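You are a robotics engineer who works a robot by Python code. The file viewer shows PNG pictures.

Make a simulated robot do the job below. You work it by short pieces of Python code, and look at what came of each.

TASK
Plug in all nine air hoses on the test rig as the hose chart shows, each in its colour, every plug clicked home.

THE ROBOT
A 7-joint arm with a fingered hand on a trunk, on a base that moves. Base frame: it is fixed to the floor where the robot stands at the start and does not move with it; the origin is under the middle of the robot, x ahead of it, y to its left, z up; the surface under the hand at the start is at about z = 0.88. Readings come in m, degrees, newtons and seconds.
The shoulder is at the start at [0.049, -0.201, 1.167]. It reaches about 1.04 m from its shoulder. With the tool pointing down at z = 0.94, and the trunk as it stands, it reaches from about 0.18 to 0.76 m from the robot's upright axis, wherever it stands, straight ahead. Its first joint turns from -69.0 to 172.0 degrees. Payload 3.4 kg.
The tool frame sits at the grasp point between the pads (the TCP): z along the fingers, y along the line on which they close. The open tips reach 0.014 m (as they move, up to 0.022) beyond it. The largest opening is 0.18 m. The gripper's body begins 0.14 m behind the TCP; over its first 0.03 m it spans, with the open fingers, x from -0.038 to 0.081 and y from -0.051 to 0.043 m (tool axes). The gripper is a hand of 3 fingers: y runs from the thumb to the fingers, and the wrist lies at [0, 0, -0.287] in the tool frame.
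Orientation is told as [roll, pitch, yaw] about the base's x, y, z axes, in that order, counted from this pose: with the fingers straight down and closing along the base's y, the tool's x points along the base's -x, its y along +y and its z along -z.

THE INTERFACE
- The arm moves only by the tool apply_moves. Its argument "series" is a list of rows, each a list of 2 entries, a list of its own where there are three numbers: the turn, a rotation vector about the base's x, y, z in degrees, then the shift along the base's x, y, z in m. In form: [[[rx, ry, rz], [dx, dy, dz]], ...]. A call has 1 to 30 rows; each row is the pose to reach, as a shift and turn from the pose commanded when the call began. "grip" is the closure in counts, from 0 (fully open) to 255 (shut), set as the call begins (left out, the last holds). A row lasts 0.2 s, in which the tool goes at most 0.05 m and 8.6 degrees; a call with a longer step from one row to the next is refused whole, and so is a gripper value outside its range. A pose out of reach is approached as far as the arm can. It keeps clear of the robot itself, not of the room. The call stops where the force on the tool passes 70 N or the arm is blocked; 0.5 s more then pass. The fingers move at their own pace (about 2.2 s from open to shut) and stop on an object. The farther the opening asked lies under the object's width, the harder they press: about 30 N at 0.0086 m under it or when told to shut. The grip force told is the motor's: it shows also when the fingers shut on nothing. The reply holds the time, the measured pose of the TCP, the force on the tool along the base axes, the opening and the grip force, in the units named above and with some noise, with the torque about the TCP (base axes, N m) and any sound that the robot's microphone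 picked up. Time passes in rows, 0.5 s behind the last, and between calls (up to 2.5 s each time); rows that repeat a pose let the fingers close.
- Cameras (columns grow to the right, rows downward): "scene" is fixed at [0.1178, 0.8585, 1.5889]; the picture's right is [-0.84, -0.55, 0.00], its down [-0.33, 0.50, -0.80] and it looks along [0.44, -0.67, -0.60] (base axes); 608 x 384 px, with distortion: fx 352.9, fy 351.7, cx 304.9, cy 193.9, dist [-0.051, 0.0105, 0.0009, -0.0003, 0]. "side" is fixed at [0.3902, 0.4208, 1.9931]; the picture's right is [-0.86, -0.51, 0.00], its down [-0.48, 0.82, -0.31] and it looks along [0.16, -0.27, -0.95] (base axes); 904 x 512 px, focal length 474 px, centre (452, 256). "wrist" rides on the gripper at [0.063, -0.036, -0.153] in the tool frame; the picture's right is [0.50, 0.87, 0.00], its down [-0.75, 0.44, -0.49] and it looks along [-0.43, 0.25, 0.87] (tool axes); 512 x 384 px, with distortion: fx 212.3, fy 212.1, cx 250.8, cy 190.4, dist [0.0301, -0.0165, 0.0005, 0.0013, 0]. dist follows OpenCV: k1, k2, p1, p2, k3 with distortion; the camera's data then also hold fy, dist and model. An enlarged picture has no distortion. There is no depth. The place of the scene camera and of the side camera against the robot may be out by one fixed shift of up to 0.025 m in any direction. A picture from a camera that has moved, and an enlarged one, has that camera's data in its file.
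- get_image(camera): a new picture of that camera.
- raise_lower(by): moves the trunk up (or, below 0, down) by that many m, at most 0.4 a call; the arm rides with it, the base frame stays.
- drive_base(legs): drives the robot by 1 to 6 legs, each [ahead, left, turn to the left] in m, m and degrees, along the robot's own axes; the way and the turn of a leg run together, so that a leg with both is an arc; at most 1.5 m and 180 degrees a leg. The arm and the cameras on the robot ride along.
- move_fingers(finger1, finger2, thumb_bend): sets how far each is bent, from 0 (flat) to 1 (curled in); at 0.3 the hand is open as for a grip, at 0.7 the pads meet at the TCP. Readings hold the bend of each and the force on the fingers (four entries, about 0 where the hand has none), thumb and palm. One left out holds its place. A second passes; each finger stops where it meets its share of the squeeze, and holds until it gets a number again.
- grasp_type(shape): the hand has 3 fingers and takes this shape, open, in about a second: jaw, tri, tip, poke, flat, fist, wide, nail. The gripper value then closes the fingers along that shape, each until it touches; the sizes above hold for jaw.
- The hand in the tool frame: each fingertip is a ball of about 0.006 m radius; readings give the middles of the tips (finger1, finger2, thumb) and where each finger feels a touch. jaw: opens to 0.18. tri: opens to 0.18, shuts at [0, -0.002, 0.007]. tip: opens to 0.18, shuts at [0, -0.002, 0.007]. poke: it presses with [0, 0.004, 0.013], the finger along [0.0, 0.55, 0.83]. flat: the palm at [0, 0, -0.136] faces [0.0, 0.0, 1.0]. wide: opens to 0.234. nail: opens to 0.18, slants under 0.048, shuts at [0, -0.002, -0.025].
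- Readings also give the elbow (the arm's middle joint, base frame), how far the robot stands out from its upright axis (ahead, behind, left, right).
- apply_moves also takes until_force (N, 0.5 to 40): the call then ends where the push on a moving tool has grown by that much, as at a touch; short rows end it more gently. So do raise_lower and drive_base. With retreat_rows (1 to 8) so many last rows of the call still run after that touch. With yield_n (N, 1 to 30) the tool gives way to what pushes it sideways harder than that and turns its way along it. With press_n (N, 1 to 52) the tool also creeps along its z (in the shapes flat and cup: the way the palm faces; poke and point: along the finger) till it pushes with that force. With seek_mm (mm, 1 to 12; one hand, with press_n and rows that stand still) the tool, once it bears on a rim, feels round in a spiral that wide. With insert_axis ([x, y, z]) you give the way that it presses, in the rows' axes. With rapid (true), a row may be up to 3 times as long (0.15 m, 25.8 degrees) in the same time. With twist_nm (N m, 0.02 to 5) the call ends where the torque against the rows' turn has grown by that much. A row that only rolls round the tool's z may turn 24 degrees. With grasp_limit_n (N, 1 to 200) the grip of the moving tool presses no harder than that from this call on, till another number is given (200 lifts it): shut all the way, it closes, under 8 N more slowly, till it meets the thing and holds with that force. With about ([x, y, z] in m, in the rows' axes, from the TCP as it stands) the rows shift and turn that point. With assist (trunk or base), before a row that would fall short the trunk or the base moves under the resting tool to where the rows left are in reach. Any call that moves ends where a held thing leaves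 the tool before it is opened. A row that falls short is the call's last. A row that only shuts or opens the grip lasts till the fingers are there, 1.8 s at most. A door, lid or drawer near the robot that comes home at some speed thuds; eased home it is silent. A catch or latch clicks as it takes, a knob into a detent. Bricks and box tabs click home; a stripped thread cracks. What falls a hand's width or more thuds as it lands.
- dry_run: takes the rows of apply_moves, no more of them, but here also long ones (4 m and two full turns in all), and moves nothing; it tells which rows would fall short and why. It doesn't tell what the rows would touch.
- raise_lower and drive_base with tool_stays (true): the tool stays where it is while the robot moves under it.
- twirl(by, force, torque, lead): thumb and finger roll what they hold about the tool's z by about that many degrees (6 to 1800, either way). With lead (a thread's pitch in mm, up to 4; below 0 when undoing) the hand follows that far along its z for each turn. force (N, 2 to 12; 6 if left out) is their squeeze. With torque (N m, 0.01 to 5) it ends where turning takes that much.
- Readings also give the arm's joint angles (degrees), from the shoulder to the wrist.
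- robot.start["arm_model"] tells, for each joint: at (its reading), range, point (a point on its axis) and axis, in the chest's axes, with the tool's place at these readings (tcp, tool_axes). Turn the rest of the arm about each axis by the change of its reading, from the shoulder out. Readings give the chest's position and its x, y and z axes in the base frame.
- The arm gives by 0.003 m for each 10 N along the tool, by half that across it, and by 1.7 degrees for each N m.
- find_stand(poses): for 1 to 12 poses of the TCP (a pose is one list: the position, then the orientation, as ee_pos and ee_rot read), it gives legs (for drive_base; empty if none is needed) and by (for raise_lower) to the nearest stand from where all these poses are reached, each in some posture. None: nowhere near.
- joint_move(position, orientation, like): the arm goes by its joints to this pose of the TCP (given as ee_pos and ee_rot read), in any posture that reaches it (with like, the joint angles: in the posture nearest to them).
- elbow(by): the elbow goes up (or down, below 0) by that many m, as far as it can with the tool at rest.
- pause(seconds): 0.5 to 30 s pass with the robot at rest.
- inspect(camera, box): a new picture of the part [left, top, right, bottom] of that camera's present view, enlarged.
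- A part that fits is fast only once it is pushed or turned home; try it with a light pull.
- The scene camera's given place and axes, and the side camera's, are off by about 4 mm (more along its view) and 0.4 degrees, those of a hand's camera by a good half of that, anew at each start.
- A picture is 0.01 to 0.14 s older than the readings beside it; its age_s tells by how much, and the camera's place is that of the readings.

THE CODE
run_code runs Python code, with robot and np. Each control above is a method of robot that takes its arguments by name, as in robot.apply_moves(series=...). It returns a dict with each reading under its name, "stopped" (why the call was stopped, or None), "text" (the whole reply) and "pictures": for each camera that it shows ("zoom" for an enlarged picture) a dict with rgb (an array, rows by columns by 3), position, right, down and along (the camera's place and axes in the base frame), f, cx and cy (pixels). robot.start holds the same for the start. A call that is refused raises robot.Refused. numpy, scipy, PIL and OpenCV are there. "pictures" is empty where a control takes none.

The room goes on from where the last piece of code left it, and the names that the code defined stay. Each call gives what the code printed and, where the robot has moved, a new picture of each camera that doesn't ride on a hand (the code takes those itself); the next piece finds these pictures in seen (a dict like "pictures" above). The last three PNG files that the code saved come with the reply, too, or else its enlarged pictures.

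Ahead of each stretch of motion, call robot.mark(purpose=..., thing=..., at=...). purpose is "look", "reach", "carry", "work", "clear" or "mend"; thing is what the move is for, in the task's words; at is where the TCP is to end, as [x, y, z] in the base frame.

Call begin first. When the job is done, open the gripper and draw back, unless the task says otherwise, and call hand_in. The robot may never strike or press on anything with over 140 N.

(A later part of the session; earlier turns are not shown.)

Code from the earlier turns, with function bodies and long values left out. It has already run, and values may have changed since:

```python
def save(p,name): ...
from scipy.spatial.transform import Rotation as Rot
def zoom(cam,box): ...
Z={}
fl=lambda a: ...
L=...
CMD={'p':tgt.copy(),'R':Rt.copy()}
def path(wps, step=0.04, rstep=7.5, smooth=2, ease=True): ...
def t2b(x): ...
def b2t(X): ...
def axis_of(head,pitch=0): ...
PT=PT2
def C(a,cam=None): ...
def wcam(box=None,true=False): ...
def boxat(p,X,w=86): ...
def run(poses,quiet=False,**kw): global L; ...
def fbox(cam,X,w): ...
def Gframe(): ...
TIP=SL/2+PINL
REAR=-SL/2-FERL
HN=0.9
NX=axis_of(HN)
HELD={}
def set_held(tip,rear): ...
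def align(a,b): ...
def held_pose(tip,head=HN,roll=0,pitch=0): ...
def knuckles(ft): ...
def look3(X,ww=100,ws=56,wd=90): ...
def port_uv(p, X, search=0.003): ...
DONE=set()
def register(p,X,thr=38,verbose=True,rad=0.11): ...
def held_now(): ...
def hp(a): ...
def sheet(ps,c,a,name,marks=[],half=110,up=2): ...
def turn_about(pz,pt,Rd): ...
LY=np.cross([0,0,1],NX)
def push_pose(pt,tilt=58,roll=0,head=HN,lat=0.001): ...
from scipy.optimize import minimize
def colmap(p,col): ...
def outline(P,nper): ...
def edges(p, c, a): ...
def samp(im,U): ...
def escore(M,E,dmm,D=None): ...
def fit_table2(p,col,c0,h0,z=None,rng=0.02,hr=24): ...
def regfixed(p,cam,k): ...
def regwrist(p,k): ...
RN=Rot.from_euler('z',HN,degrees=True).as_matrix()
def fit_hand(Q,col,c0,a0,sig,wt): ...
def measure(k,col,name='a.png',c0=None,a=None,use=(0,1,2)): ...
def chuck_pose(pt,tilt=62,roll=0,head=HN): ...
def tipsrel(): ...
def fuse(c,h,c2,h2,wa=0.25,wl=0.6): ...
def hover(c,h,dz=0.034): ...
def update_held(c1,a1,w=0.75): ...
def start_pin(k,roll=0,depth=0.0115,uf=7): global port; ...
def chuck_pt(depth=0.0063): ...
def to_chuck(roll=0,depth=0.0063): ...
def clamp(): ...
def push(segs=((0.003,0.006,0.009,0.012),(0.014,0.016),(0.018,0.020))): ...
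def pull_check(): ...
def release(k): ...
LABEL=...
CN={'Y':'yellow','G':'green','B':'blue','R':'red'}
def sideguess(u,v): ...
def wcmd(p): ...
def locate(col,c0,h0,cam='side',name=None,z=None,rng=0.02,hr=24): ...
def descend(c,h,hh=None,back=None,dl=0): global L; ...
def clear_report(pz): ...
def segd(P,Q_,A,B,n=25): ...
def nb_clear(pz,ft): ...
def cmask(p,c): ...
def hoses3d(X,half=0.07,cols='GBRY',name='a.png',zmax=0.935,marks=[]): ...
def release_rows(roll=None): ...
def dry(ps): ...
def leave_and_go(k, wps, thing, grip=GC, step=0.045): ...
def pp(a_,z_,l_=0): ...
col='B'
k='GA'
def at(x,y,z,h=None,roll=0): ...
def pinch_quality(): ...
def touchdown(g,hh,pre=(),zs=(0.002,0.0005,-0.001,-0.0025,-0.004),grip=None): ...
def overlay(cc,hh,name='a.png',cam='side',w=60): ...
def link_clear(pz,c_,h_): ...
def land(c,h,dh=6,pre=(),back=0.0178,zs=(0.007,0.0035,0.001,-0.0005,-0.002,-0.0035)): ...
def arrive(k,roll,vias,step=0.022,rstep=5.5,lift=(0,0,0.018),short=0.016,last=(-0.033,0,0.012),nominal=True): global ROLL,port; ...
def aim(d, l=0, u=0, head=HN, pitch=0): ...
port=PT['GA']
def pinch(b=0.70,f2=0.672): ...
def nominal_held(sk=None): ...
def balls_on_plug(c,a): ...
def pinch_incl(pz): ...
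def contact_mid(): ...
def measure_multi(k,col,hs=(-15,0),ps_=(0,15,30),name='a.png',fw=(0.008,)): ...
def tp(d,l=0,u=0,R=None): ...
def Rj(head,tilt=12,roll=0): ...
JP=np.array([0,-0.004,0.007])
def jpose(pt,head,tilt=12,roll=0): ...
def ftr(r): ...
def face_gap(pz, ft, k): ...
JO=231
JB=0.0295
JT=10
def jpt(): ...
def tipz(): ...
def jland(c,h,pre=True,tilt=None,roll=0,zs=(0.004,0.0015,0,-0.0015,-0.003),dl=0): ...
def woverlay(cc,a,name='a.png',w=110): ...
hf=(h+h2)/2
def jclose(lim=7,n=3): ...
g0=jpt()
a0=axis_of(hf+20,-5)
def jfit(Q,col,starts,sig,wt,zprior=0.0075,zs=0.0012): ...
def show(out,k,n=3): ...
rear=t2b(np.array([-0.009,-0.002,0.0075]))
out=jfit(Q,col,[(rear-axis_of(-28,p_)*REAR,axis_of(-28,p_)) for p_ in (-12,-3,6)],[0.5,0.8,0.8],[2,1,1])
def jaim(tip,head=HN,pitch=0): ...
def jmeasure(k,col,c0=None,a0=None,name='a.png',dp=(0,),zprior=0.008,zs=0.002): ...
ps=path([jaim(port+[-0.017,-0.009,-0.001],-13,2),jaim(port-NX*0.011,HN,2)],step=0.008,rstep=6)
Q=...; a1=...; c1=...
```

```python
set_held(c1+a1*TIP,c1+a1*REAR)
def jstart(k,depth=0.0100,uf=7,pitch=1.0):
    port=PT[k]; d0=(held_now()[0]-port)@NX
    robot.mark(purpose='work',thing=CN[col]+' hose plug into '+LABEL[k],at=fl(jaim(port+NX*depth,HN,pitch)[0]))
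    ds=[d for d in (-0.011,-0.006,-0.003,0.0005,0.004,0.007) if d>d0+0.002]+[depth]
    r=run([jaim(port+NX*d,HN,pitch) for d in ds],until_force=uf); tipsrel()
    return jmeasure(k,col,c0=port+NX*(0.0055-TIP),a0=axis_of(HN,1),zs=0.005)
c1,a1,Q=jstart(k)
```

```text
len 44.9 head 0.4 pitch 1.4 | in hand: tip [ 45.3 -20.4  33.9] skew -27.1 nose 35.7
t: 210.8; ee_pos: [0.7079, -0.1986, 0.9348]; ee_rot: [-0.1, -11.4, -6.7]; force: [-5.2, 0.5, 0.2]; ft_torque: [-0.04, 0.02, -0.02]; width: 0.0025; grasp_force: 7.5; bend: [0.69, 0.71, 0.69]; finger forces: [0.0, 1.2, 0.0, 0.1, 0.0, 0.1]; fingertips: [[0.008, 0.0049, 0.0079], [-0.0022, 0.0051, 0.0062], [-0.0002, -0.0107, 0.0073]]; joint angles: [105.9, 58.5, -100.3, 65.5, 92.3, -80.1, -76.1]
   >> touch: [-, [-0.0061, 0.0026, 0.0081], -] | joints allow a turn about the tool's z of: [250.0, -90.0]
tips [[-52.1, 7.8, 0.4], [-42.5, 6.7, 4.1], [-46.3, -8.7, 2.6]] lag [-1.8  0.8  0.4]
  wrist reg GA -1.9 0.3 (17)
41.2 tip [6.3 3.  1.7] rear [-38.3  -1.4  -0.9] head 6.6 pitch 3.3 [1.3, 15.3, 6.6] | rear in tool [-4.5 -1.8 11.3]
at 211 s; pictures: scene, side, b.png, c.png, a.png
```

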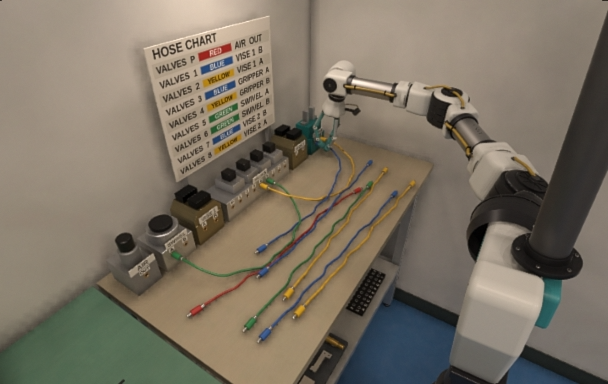

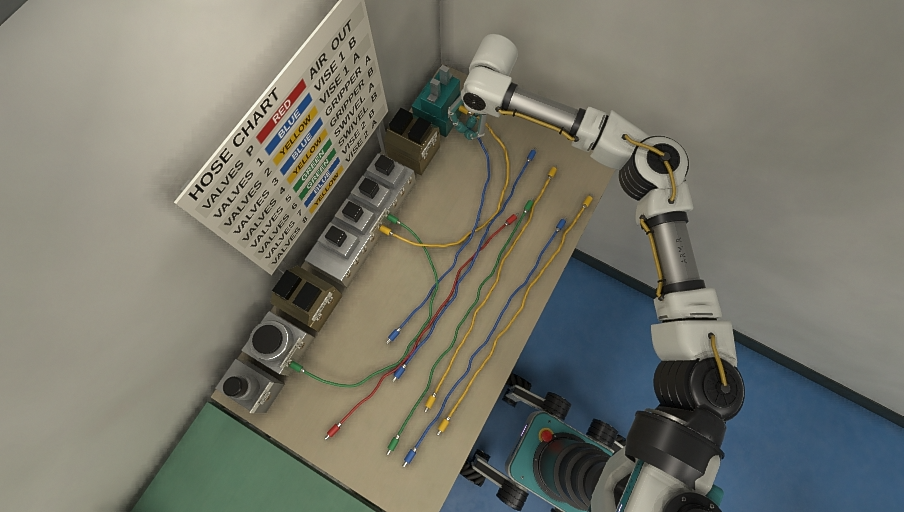

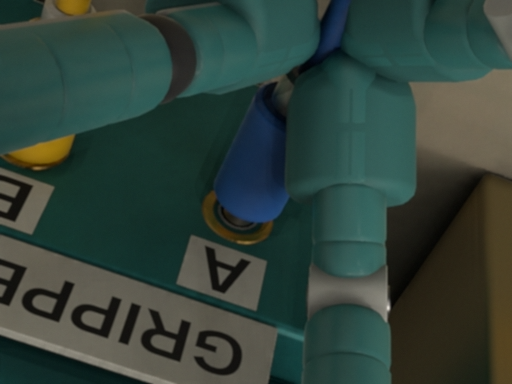

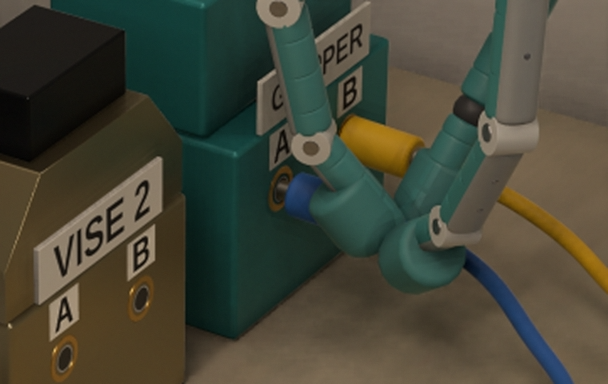

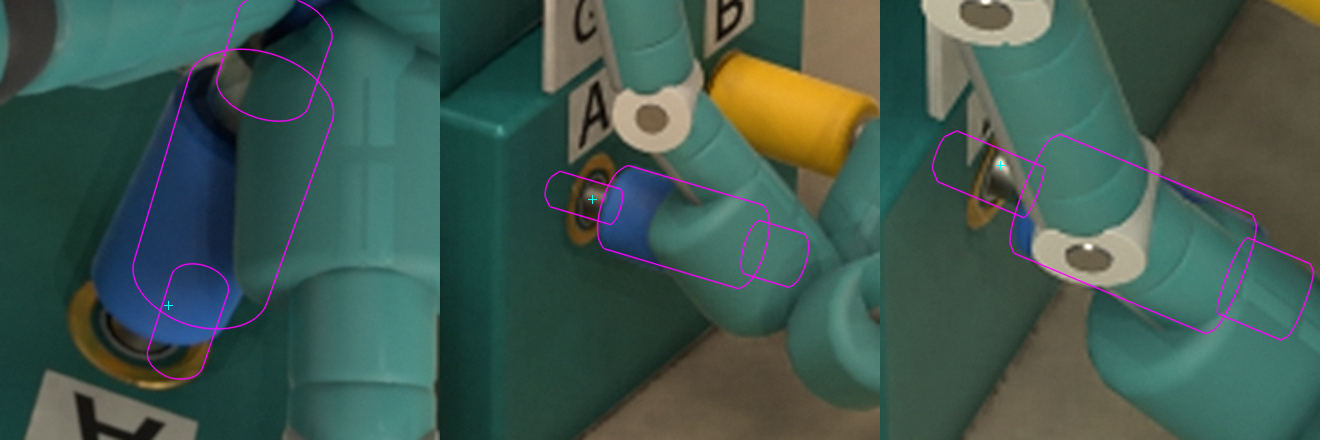

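```python
p0=(CMD['p'].copy(),CMD['R'].copy()); piv=t2b(np.array([-0.004,-0.002,0.009]))
def jp_(d,t):
    q=turn_about(p0,piv,Rot.from_rotvec(-LY*np.radians(t)).as_matrix()); return (q[0]+NX*d,q[1])
print(face_gap(jp_(0.008,3),L['fingertips'],k))
for seg in (((0.001,1),(0.003,2.5),(0.006,3)),((0.008,3),(0.010,3))):
    r=run([jp_(*s) for s in seg],grasp_limit_n=200); tipsrel()
    if 'snap' in r['text'] or r['stopped'] or r['force'][0]<-22: break
look3(port-NX*0.025,ww=110,ws=45,wd=70)
```

```text
(np.float64(1.5), np.float64(-3.0), np.float64(12.3), np.float64(43.0))
t: 212.2; ee_pos: [0.7103, -0.2008, 0.9317]; ee_rot: [0.2, -14.1, -7.1]; force: [-10.5, -0.7, -0.5]; ft_torque: [-0.03, 0.06, -0.07]; width: 0.0032; grasp_force: 30.1; bend: [0.69, 0.73, 0.69]; finger forces: [0.0, 0.1, 0.0, 0.0, 0.0, 0.0]; fingertips: [[0.0072, 0.0048, 0.007], [0.0036, 0.0047, 0.0037], [0.0002, -0.0075, 0.0068]]; joint angles: [105.5, 60.5, -99.8, 68.6, 91.1, -77.3, -74.5]
   >> joints allow a turn about the tool's z of: [240.0, -90.0]
tips [[-48.7, 5.4, -1.9], [-46.1, 4.9, 2.2], [-43.7, -7.7, -0.0]] lag [-5.  -1.5 -2.4]
t: 212.9; ee_pos: [0.715, -0.2007, 0.9319]; ee_rot: [0.2, -14.1, -7.1]; force: [-11.0, -1.0, -0.4]; ft_torque: [0.0, 0.09, -0.1]; width: 0.0032; grasp_force: 30.3; bend: [0.69, 0.73, 0.69]; finger forces: [0.1, 0.0, 0.0, 0.0, 0.0, 0.0]; fingertips: [[0.0072, 0.0048, 0.007], [0.0054, 0.0031, 0.0019], [0.0002, -0.0075, 0.0068]]; joint angles: [105.3, 59.7, -99.6, 67.2, 91.3, -77.2, -75.2]
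   >> joints allow a turn about the tool's z of: [250.0, -90.0] | heard: snap
tips [[-44.0, 5.4, -1.7], [-43.7, 3.7, 3.7], [-39.0, -7.7, 0.2]] lag [-4.3 -1.4 -2.2]
at 213 s; pictures: scene, side, a.png, b.png, c.png
```

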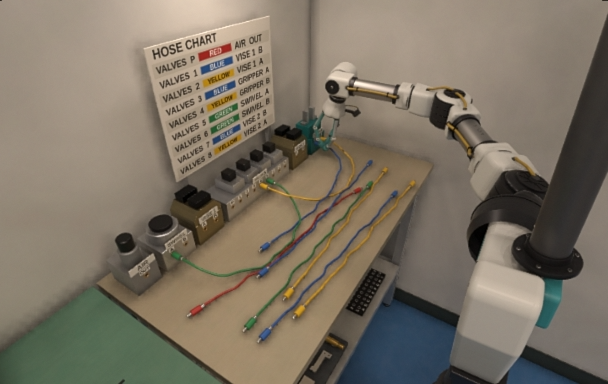

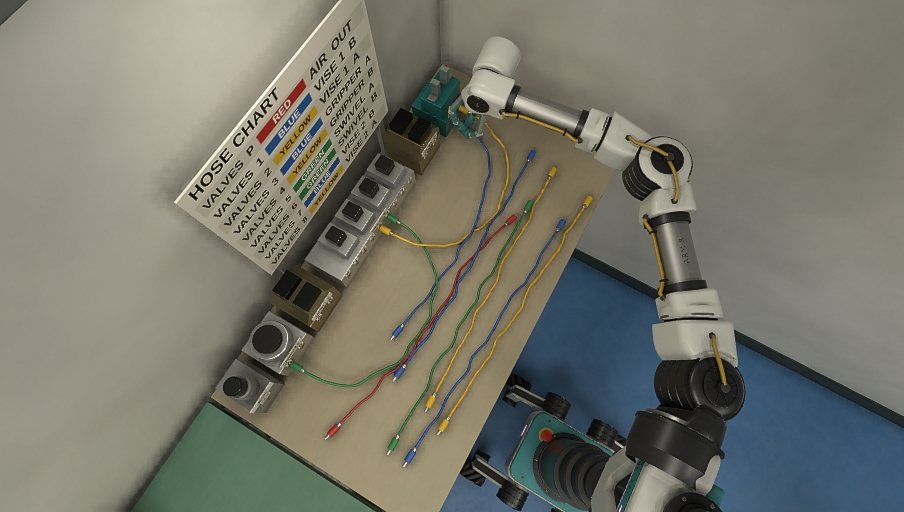

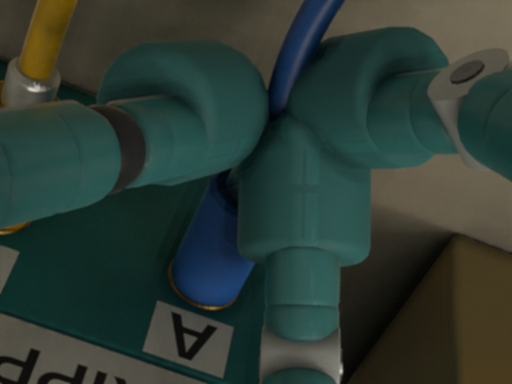

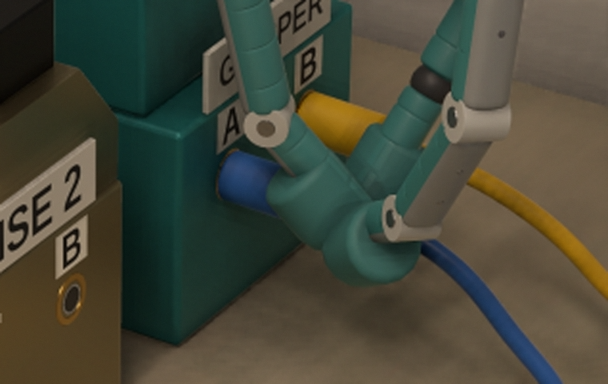

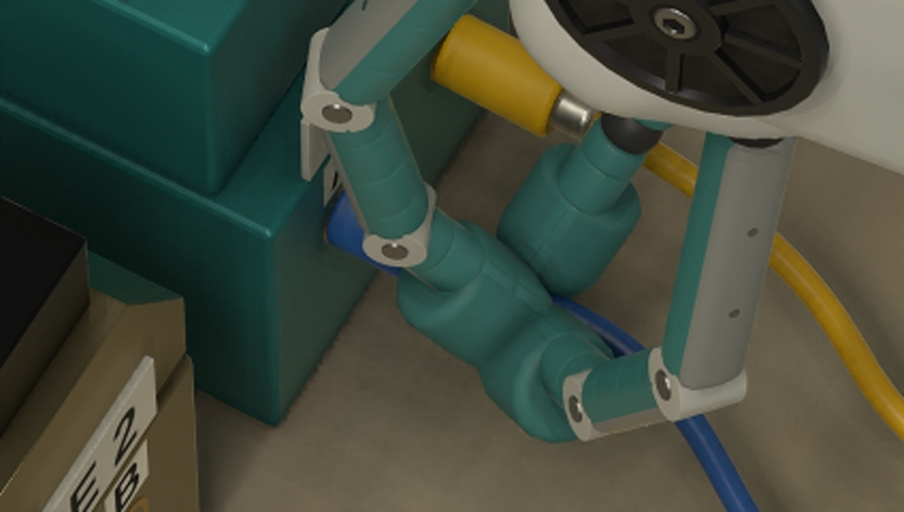

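```python
def jpull(back=0.0042):
    p0=(CMD['p'].copy(),CMD['R'].copy()); m0=np.array(L['ee_pos']); lag=m0-p0[0]
    base=p0[0]+NX*np.clip(lag@NX,-0.008,0)
    r=run([(base,p0[1]),(base-NX*back,p0[1]),(base-NX*back,p0[1])],quiet=True)
    print('pull %.1f N, hand back %.1f mm'%(r['force'][0],(m0-np.array(r['ee_pos']))@NX*1000),[l for l in r['text'].split('\n') if 'heard' in l or 'stopped' in l or 'mean force' in l])
    return r['force'][0]>3.5
print(jpull())
save(zoom('scene',fbox('scene',port-NX*0.02,40)),'a.png')
c,h,_=locate('B',sideguess(396,333),85,'side',name='b.png')
o=hoses3d(c-axis_of(h)*0.03,half=0.09,name='c.png')
```

```text
pull 0.0 N, hand back 3.1 mm []
False
side centre [0.5873 0.3283 0.8878] d [-1.2 -5.1] head 82.2 score 51.3
at 214 s; pictures: scene, side, a.png, b.png, c.png
```

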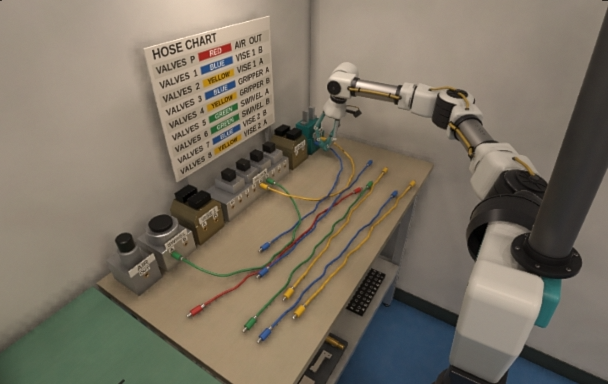

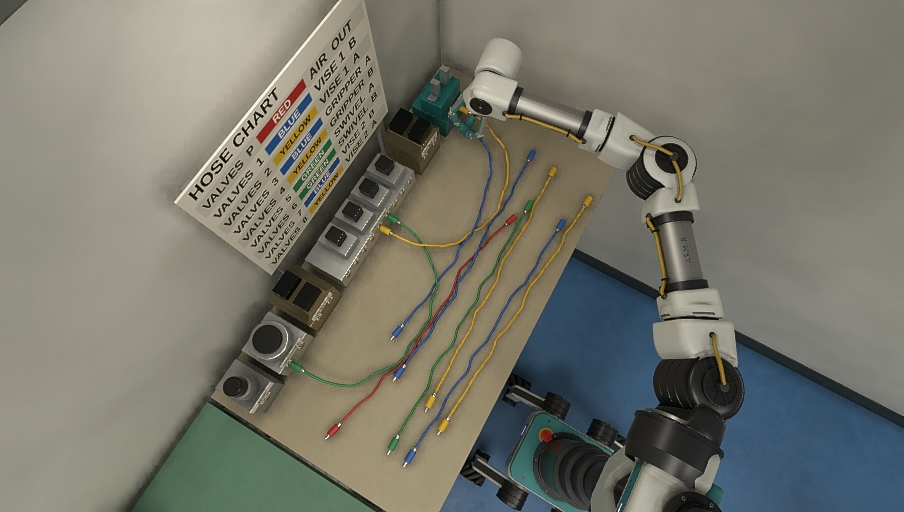

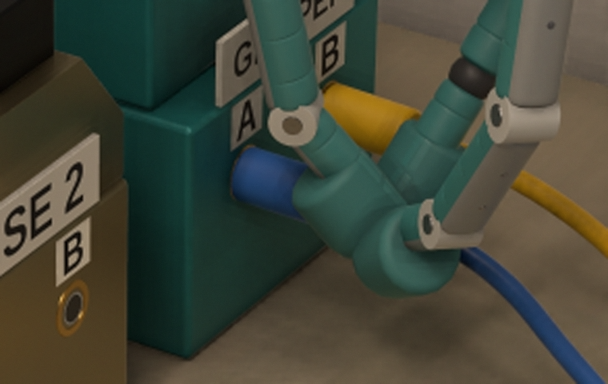

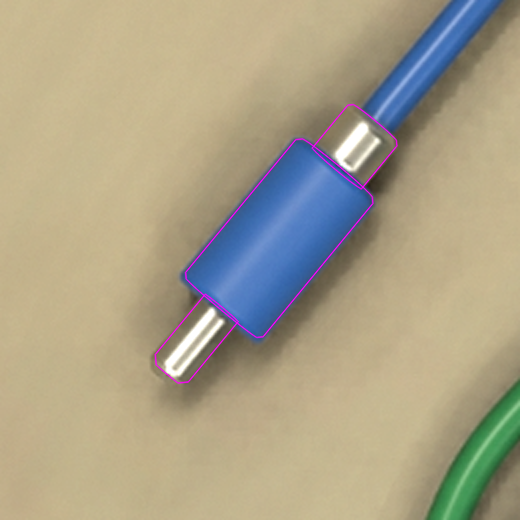

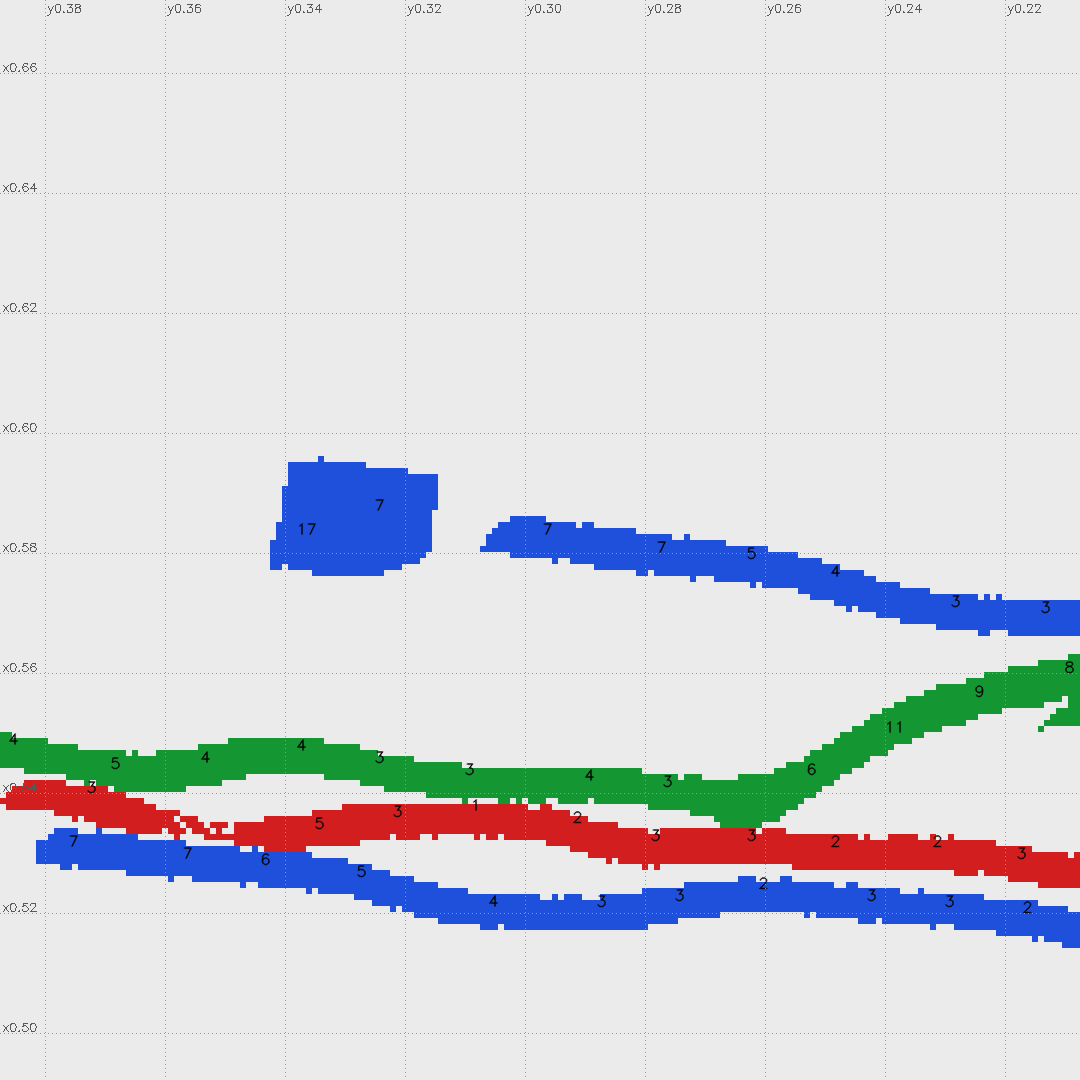

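```python
p0=(CMD['p'].copy(),CMD['R'].copy()); m0=np.array(L['ee_pos'])
r=run([(p0[0]-NX*d,p0[1]) for d in (0.003,0.0055)]); tipsrel(); print((m0-np.array(r['ee_pos']))@NX*1000)
save(zoom('scene',fbox('scene',port-NX*0.02,40)),'a.png')
```

```text
t: 214.5; ee_pos: [0.7099, -0.1979, 0.9332]; ee_rot: [0.3, -14.9, -6.8]; force: [7.1, -2.2, -1.1]; ft_torque: [0.0, -0.04, -0.07]; width: 0.003; grasp_force: 30.3; bend: [0.69, 0.73, 0.69]; finger forces: [0.1, 0.0, 0.0, 0.0, 0.0, 0.0]; fingertips: [[0.0072, 0.0048, 0.007], [0.0054, 0.0031, 0.0019], [0.0002, -0.0075, 0.0068]]; joint angles: [105.6, 62.1, -99.3, 71.6, 90.2, -76.8, -73.4]
   >> joints allow a turn about the tool's z of: [240.0, -90.0]
tips [[-49.0, 8.3, -0.5], [-48.8, 6.5, 4.9], [-43.9, -4.8, 1.5]] lag [ 4.6  1.6 -0.9]
1.966767898608499
at 215 s; pictures: scene, side, a.png
```

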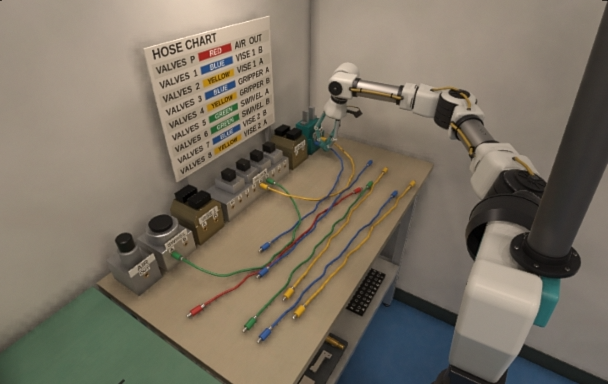

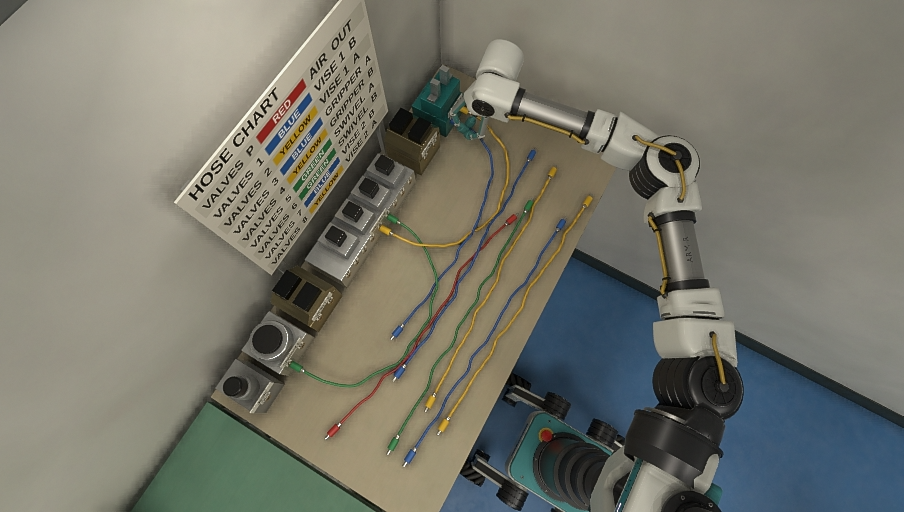

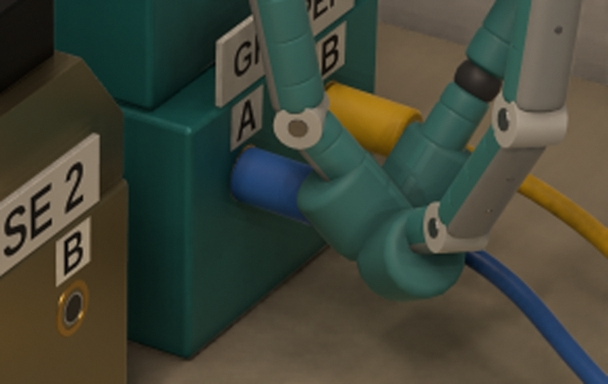

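```python
JH=dict(tip=HELD['tip'].copy(),a=HELD['a'].copy()); print(JH)
JT=9; JR=4
def jhover(c,h,dz=0.022): return jpose(c-axis_of(h)*(JB+0.003)+[0,0,dz],h,JT,JR)
def jleave(k,wps,thing,step=0.045,rstep=7.8):
    p0=(CMD['p'].copy(),CMD['R'].copy())
    rr=[(p0[0]+NX*0.003,p0[1]),(p0[0]+NX*0.003,p0[1]),(p0[0]+NX*0.001+[0,0,0.005],p0[1]),(p0[0]-NX*0.003+[0,0,0.018],p0[1]),(p0[0]-NX*0.011+[0,0,0.036],p0[1])]
    sv=dict(CMD); CMD['p'],CMD['R']=rr[-1]; ps=path(wps,step=step,rstep=rstep); CMD.update(sv)
    if not dry(rr+ps): return None
    robot.mark(purpose='clear',thing='hose plug in '+LABEL[k],at=fl(rr[-1][0]))
    r=run(rr,grip=JO,quiet=True); print('released',r['force'],r['finger forces'],r['stopped']); DONE.add(k)
    if r['stopped']: return None
    robot.mark(purpose='reach',thing=thing,at=fl(wps[-1][0]))
    r=run(ps); print('elbow',r['elbow']); return r
r=jleave('GA',[jpose([0.655,-0.10,0.985],10,JT,0),jpose([0.60,0.20,0.975],65,JT,JR),jhover(c,h)],'blue hose plug, other end')
if r:
    c2,h2,pw=locate('B',c,h,'wrist',rng=0.005,hr=8,name='a.png'); save(zoom('scene',fbox('scene',PT['GA']-NX*0.03,60)),'b.png')
```

```text
{'tip': array([-0.0514,  0.0062,  0.0199]), 'a': array([-0.9744,  0.1355,  0.1791])}
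released [-1.4, 0.6, 0.0] [0.0, 0.1, 0.0, 0.0, 0.0, 0.0] None
t: 219.4; ee_pos: [0.5784, 0.2967, 0.9171]; ee_rot: [4.1, -9.1, 81.5]; force: [0.7, 0.0, -0.2]; ft_torque: [0.0, 0.01, -0.02]; width: 0.0173; grasp_force: 0.0; bend: [0.66, 0.66, 0.66]; finger forces: [0.0, 0.0, 0.0, 0.0, 0.1, 0.0]; fingertips: [[0.0129, 0.0073, 0.0072], [-0.0145, 0.0079, 0.0069], [-0.0005, -0.0159, 0.0073]]; joint angles: [104.1, 40.4, -95.4, 109.4, 102.2, -80.2, -103.5]
   >> joints allow a turn about the tool's z of: [300.0, -70.0]
elbow [0.3681, -0.0426, 1.2161]
wrist centre [0.5881 0.3278 0.8878] d [ 0.8 -0.5] head 81.4 score 41.6
at 219 s; pictures: scene, side, a.png, b.png
```

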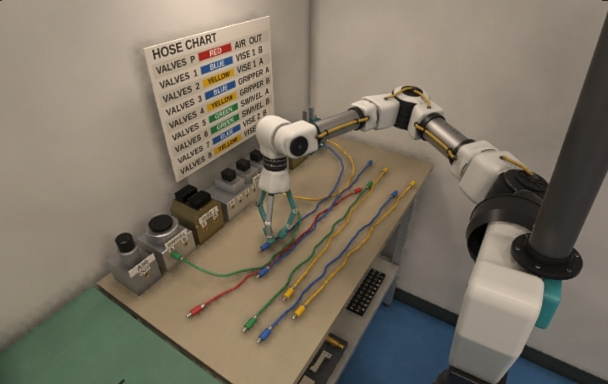

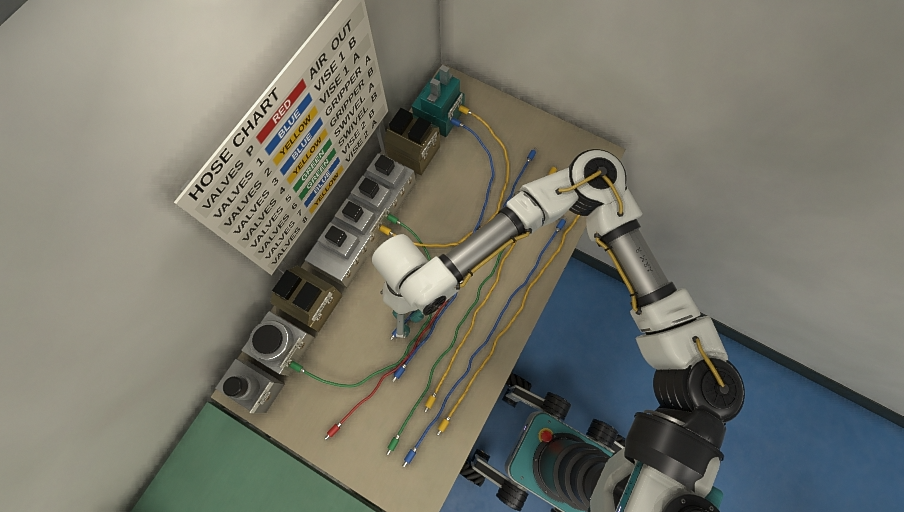

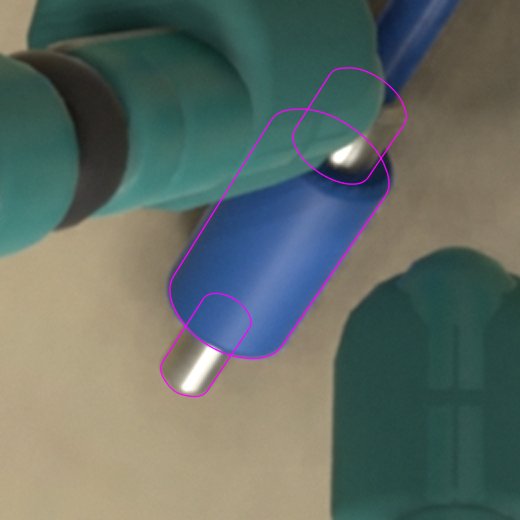

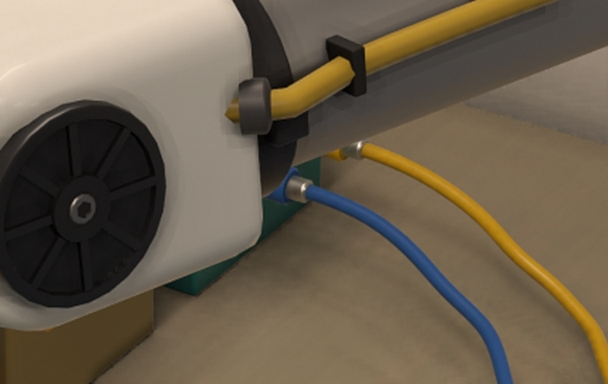

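```python
def jland(c,h,pre=True,zs=(0.003,0.0005,-0.001,-0.0025,-0.004),dl=0,da=0,tilt=None,roll=None):
    tilt=JT if tilt is None else tilt; roll=JR if roll is None else roll
    g=c-axis_of(h)*(JB-da)+axis_of(h+90)*dl; g[2]=0.8890; d=jpt()-g
    ps=[jpose(g+d*[0.2,0.2,0]+[0,0,max(0.013,d[2]*0.6)],h,tilt,roll),jpose(g+[0,0,0.0075],h,tilt,roll)] if pre else []
    r=run(ps+[jpose(g+[0,0,dz],h,tilt,roll) for dz in zs],until_force=3.0,quiet=True)
    print('down: cmd z %.4f'%jpt()[2],'tip heights',tipz(),'fingers',L['finger forces'],'force',L['force'],L.get('touch'),bool(L['stopped']))
    return jpt()[2]<0.8905
cf=c+(c2-c)*0.75; hf=(h+h2)/2
ok=jland(cf,hf)
woverlay(cf,axis_of(hf),'a.png')
if ok:
    r=jclose(n=2); woverlay(cf,axis_of(hf),'b.png')
```

```text
down: cmd z 0.8893 tip heights [ 7.  10.6  6.8] fingers [1.8, 0.1, 0.0, 0.0, 0.0, 0.1] force [0.7, -0.7, 1.7] [[0.014, 0.0042, 0.0142], None, None] True
t: 223.6; ee_pos: [0.5795, 0.2986, 0.8961]; ee_rot: [4.0, -9.3, 81.4]; force: [0.6, 0.4, 2.1]; ft_torque: [0.04, 0.0, -0.03]; width: 0.0035; grasp_force: 5.5; bend: [0.68, 0.7, 0.7]; finger forces: [0.6, 1.7, 0.0, 0.1, 0.7, 0.1]; fingertips: [[0.0083, 0.0061, 0.0087], [-0.0049, 0.0068, 0.0061], [-0.0003, -0.0087, 0.008]]; joint angles: [102.0, 40.3, -95.9, 109.4, 100.0, -78.8, -103.4]
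   >> mean force: [-0.05, -0.31, 1.84] | touch: [[0.0102, 0.0019, 0.0151], [-0.0094, 0.0036, 0.0084], [0.0042, -0.0104, 0.0154]] | joints allow a turn about the tool's z of: [280.0, -70.0]
tip heights [5.1 9.9 6.2]
at 224 s; pictures: scene, side, a.png, b.png
```

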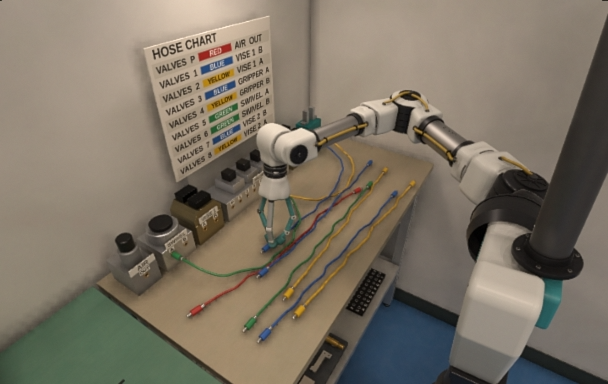

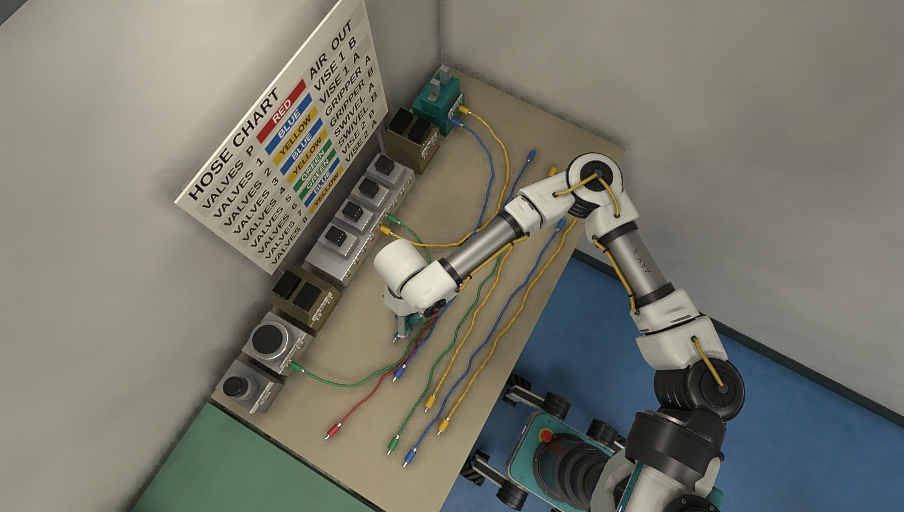

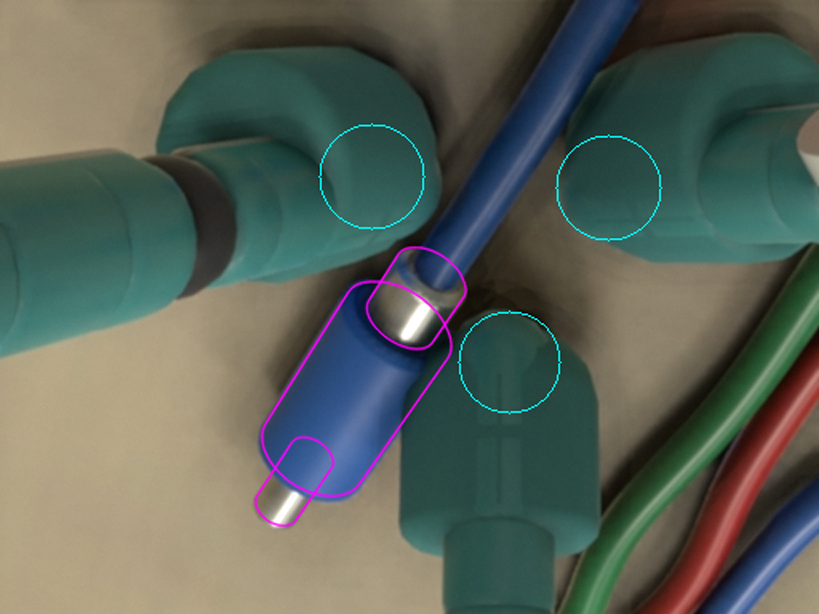

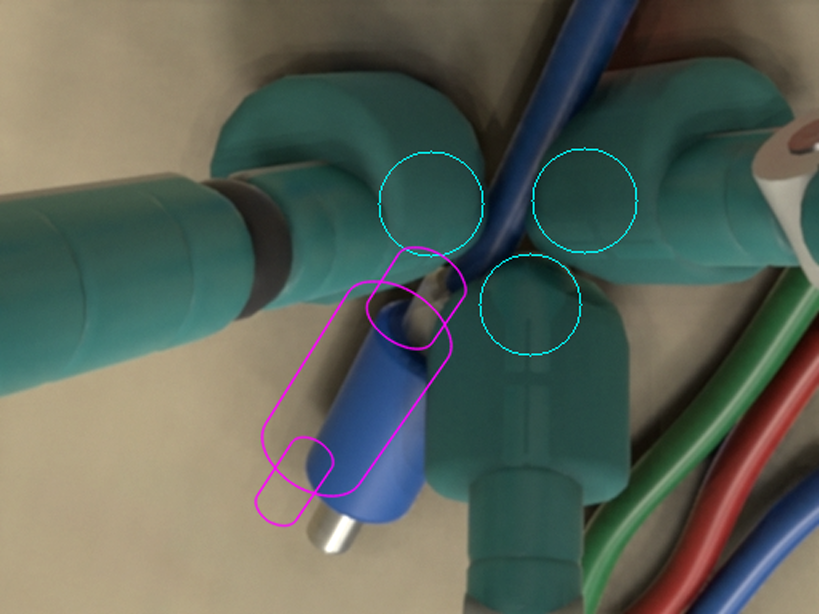

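```python
def jheld(tip,head=HN,pitch=1.0,roll=0):
    R0_=Rj(0,JT,roll); h0,p0_=hp(R0_@HELD['a'])
    R=Rot.from_euler('z',head,degrees=True).as_matrix()@Rot.from_euler('y',-(pitch-p0_),degrees=True).as_matrix()@Rot.from_euler('z',-h0,degrees=True).as_matrix()@R0_
    return (np.asarray(tip,float)-R@HELD['tip'],R)
def jvia(pt,head,pitch=1.0,roll=0):
    R=jheld(np.zeros(3),head,pitch,roll)[1]; return (np.asarray(pt,float)-R@JP,R)
def jcarry(k,vias,step=0.028,rstep=7.5,short=0.011,last=(-0.026,0,0.007),lift=(0,0,0.016)):
    global port
    port=PT[k]; HELD['tip']=JH['tip'].copy(); HELD['a']=JH['a'].copy()
    robot.mark(purpose='carry',thing=CN[col]+' hose plug to '+LABEL[k],at=fl(jheld(port)[0]))
    wps=[(CMD['p']+np.array(lift),CMD['R'])]+[jvia(*v) for v in vias]+[jheld(port+np.array(last)),jheld(port-NX*short)]
    ps=path(wps,step=step,rstep=rstep); print(len(ps),'rows')
    if not dry(ps): return None
    r=run(ps); print('elbow',r['elbow'])
    if r['stopped']: return None
    return jmeasure(k,col,dp=(-5,3),zprior=0.010,zs=0.003)
k='3'; col='B'
res=jcarry(k,[([0.592,0.292,0.925],84),([0.620,0.258,0.943],62),([0.655,0.205,0.942],24)])
if res: c1,a1,Q=res
```

```text
16 rows
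t: 227.4; ee_pos: [0.683, 0.1766, 0.9332]; ee_rot: [0.1, -11.7, -7.0]; force: [0.1, 0.1, -0.9]; ft_torque: [0.04, -0.01, 0.01]; width: 0.0031; grasp_force: 3.1; bend: [0.68, 0.7, 0.7]; finger forces: [0.0, 1.0, 0.1, 0.1, 0.0, 0.0]; fingertips: [[0.0083, 0.0061, 0.0087], [-0.0049, 0.0068, 0.0061], [-0.0003, -0.0087, 0.008]]; joint angles: [106.1, 44.2, -99.8, 103.0, 86.2, -81.4, -23.8]
   >> touch: [-, [-0.0079, 0.0037, 0.0107], -] | joints allow a turn about the tool's z of: [190.0, -140.0]
elbow [0.3514, -0.0622, 1.2265]
  wrist reg 2 1.6 2.8 (19) | 3 0.1 0.1 (81)
102.7 tip [-10.4  -1.6  -0.3] rear [-55.2   0.3  -3.1] head -1.5 pitch 3.6 [39.4, 12.1, 1.8] | rear in tool [-7.8  0.4 14.2]
102.7 tip [-10.5  -1.6  -0.3] rear [-55.2   0.3  -2.9] head -1.4 pitch 3.3 [39.5, 12.1, 1.8] | rear in tool [-7.8  0.4 14.1]
at 227 s; pictures: scene, side, b.png, c.png, a.png
```

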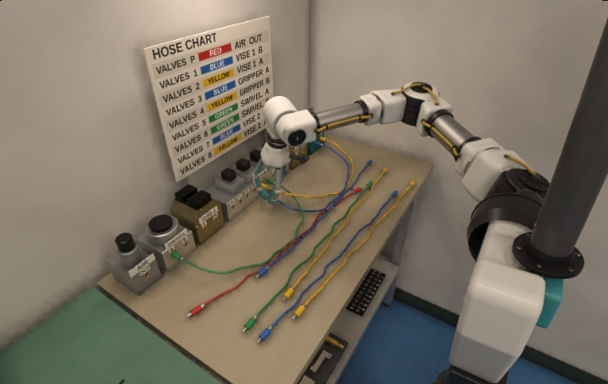

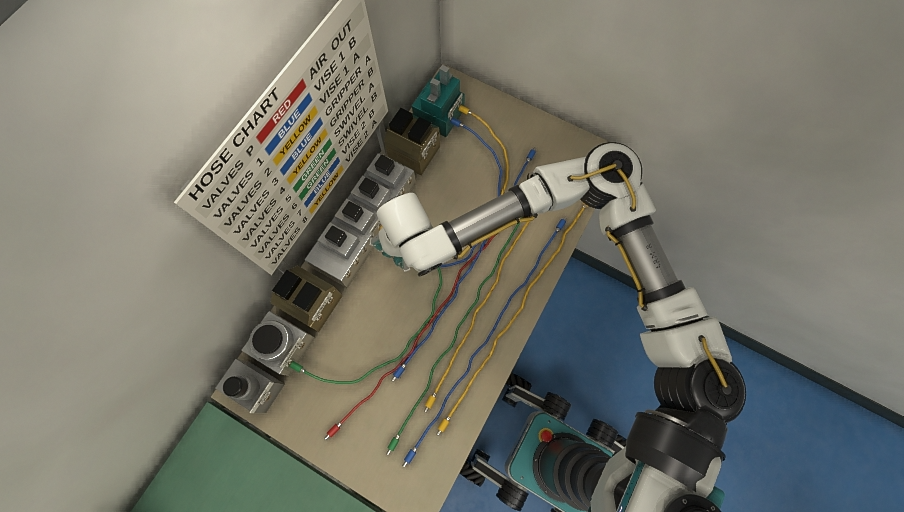

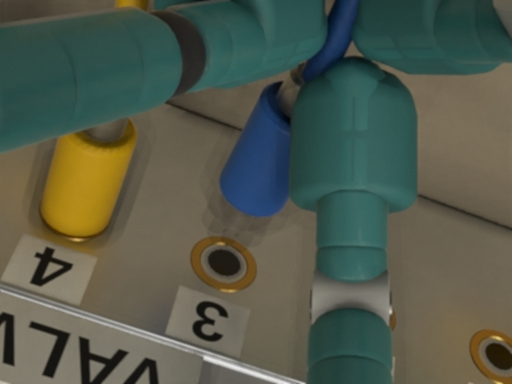

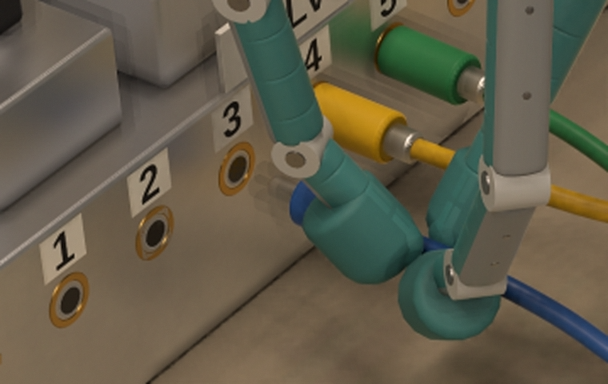

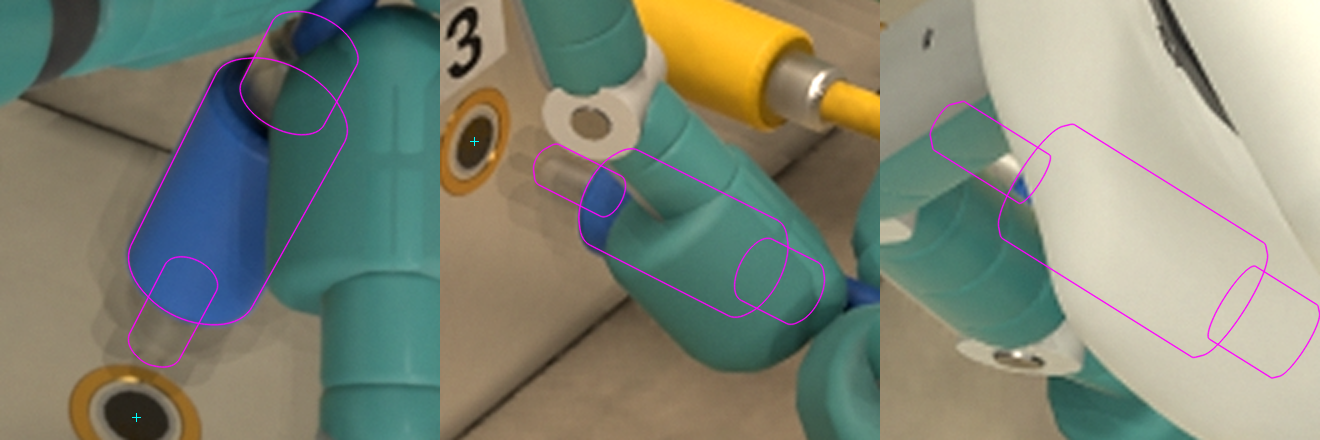

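```python
t_=port+RN@np.array([-0.0104,-0.0015,-0.0009]); set_held(t_,t_-axis_of(-1.3,2.2)*0.0449)
def jstart(k,depth=0.0100,uf=7,pitch=1.5):
    port=PT[k]; d0=(held_now()[0]-port)@NX
    robot.mark(purpose='work',thing=CN[col]+' hose plug into '+LABEL[k],at=fl(jaim(port+NX*0.0117,HN,pitch)[0]))
    ds=[d for d in (-0.011,-0.006,-0.003,0.0005,0.004,0.007) if d>d0+0.002]+[depth]
    r=run([jaim(port+NX*d,HN,pitch) for d in ds],until_force=uf); tipsrel()
    d=(held_now()[0]-port)@NX; print('commanded depth %.1f'%(d*1000))
    look3(port-NX*0.015,ww=100,ws=40,wd=60)
    return d>0.0085
def jpush(segs=(((0.0015,1),(0.004,2.5),(0.007,3),(0.010,3)),((0.012,3),(0.014,3)),((0.016,3),(0.018,3)))):
    p0=(CMD['p'].copy(),CMD['R'].copy()); piv=t2b(np.array([-0.004,-0.002,0.009]))
    def f(d,t):
        q=turn_about(p0,piv,Rot.from_rotvec(-LY*np.radians(t)).as_matrix()); return (q[0]+NX*d,q[1])
    for seg in segs:
        r=run([f(*s) for s in seg],grasp_limit_n=200); tipsrel()
        if 'snap' in r['text'] or r['stopped'] or r['force'][0]<-22: break
    return 'snap' in r['text']
def jpull():
    p0=(CMD['p'].copy(),CMD['R'].copy()); f0=-L['force'][0]; d=0.00072*(max(f0,4)+6.5)
    r=run([(p0[0]-NX*d*u,p0[1]) for u in (0.4,0.8,1.0)],quiet=True)
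    print('pull %.1f N after %.1f mm'%(r['force'][0],d*1000),[l for l in r['text'].split('\n') if 'heard' in l or 'stopped' in l])
    return r['force'][0]>3.5
if jstart(k):
    sn=jpush(); print('snap',sn)
    if sn: print('holds',jpull())
    look3(port-NX*0.018,ww=110,ws=45,wd=70)
```

```text
len 44.9 head -1.3 pitch 2.2 | in hand: tip [ 46.  -21.9  33.1] skew -30.2 nose 35.9
t: 229.4; ee_pos: [0.7002, 0.1772, 0.9335]; ee_rot: [0.1, -10.6, -4.7]; force: [-3.1, -0.7, 0.1]; ft_torque: [0.02, 0.01, -0.02]; width: 0.0037; grasp_force: 7.0; bend: [0.69, 0.7, 0.7]; finger forces: [0.1, 0.6, 0.1, 0.1, 0.0, 0.0]; fingertips: [[0.0076, 0.0051, 0.0083], [-0.0034, 0.0062, 0.0053], [0.0004, -0.0084, 0.0082]]; joint angles: [106.9, 41.9, -100.5, 97.7, 88.7, -80.9, -29.2]
   >> touch: [-, [-0.0068, 0.003, 0.0088], -] | joints allow a turn about the tool's z of: [200.0, -140.0] | stopped in row 6: the force on the tool changed by as much as was asked; the commanded pose now lies on the row's line, as far along as the tool got
tips [[-54.4, 8.1, -1.0], [-44.1, 8.2, 4.0], [-48.7, -6.0, 0.4]] lag [-0.   1.8 -2.3]
commanded depth 6.2
at 229 s; pictures: scene, side, a.png, b.png, c.png
```

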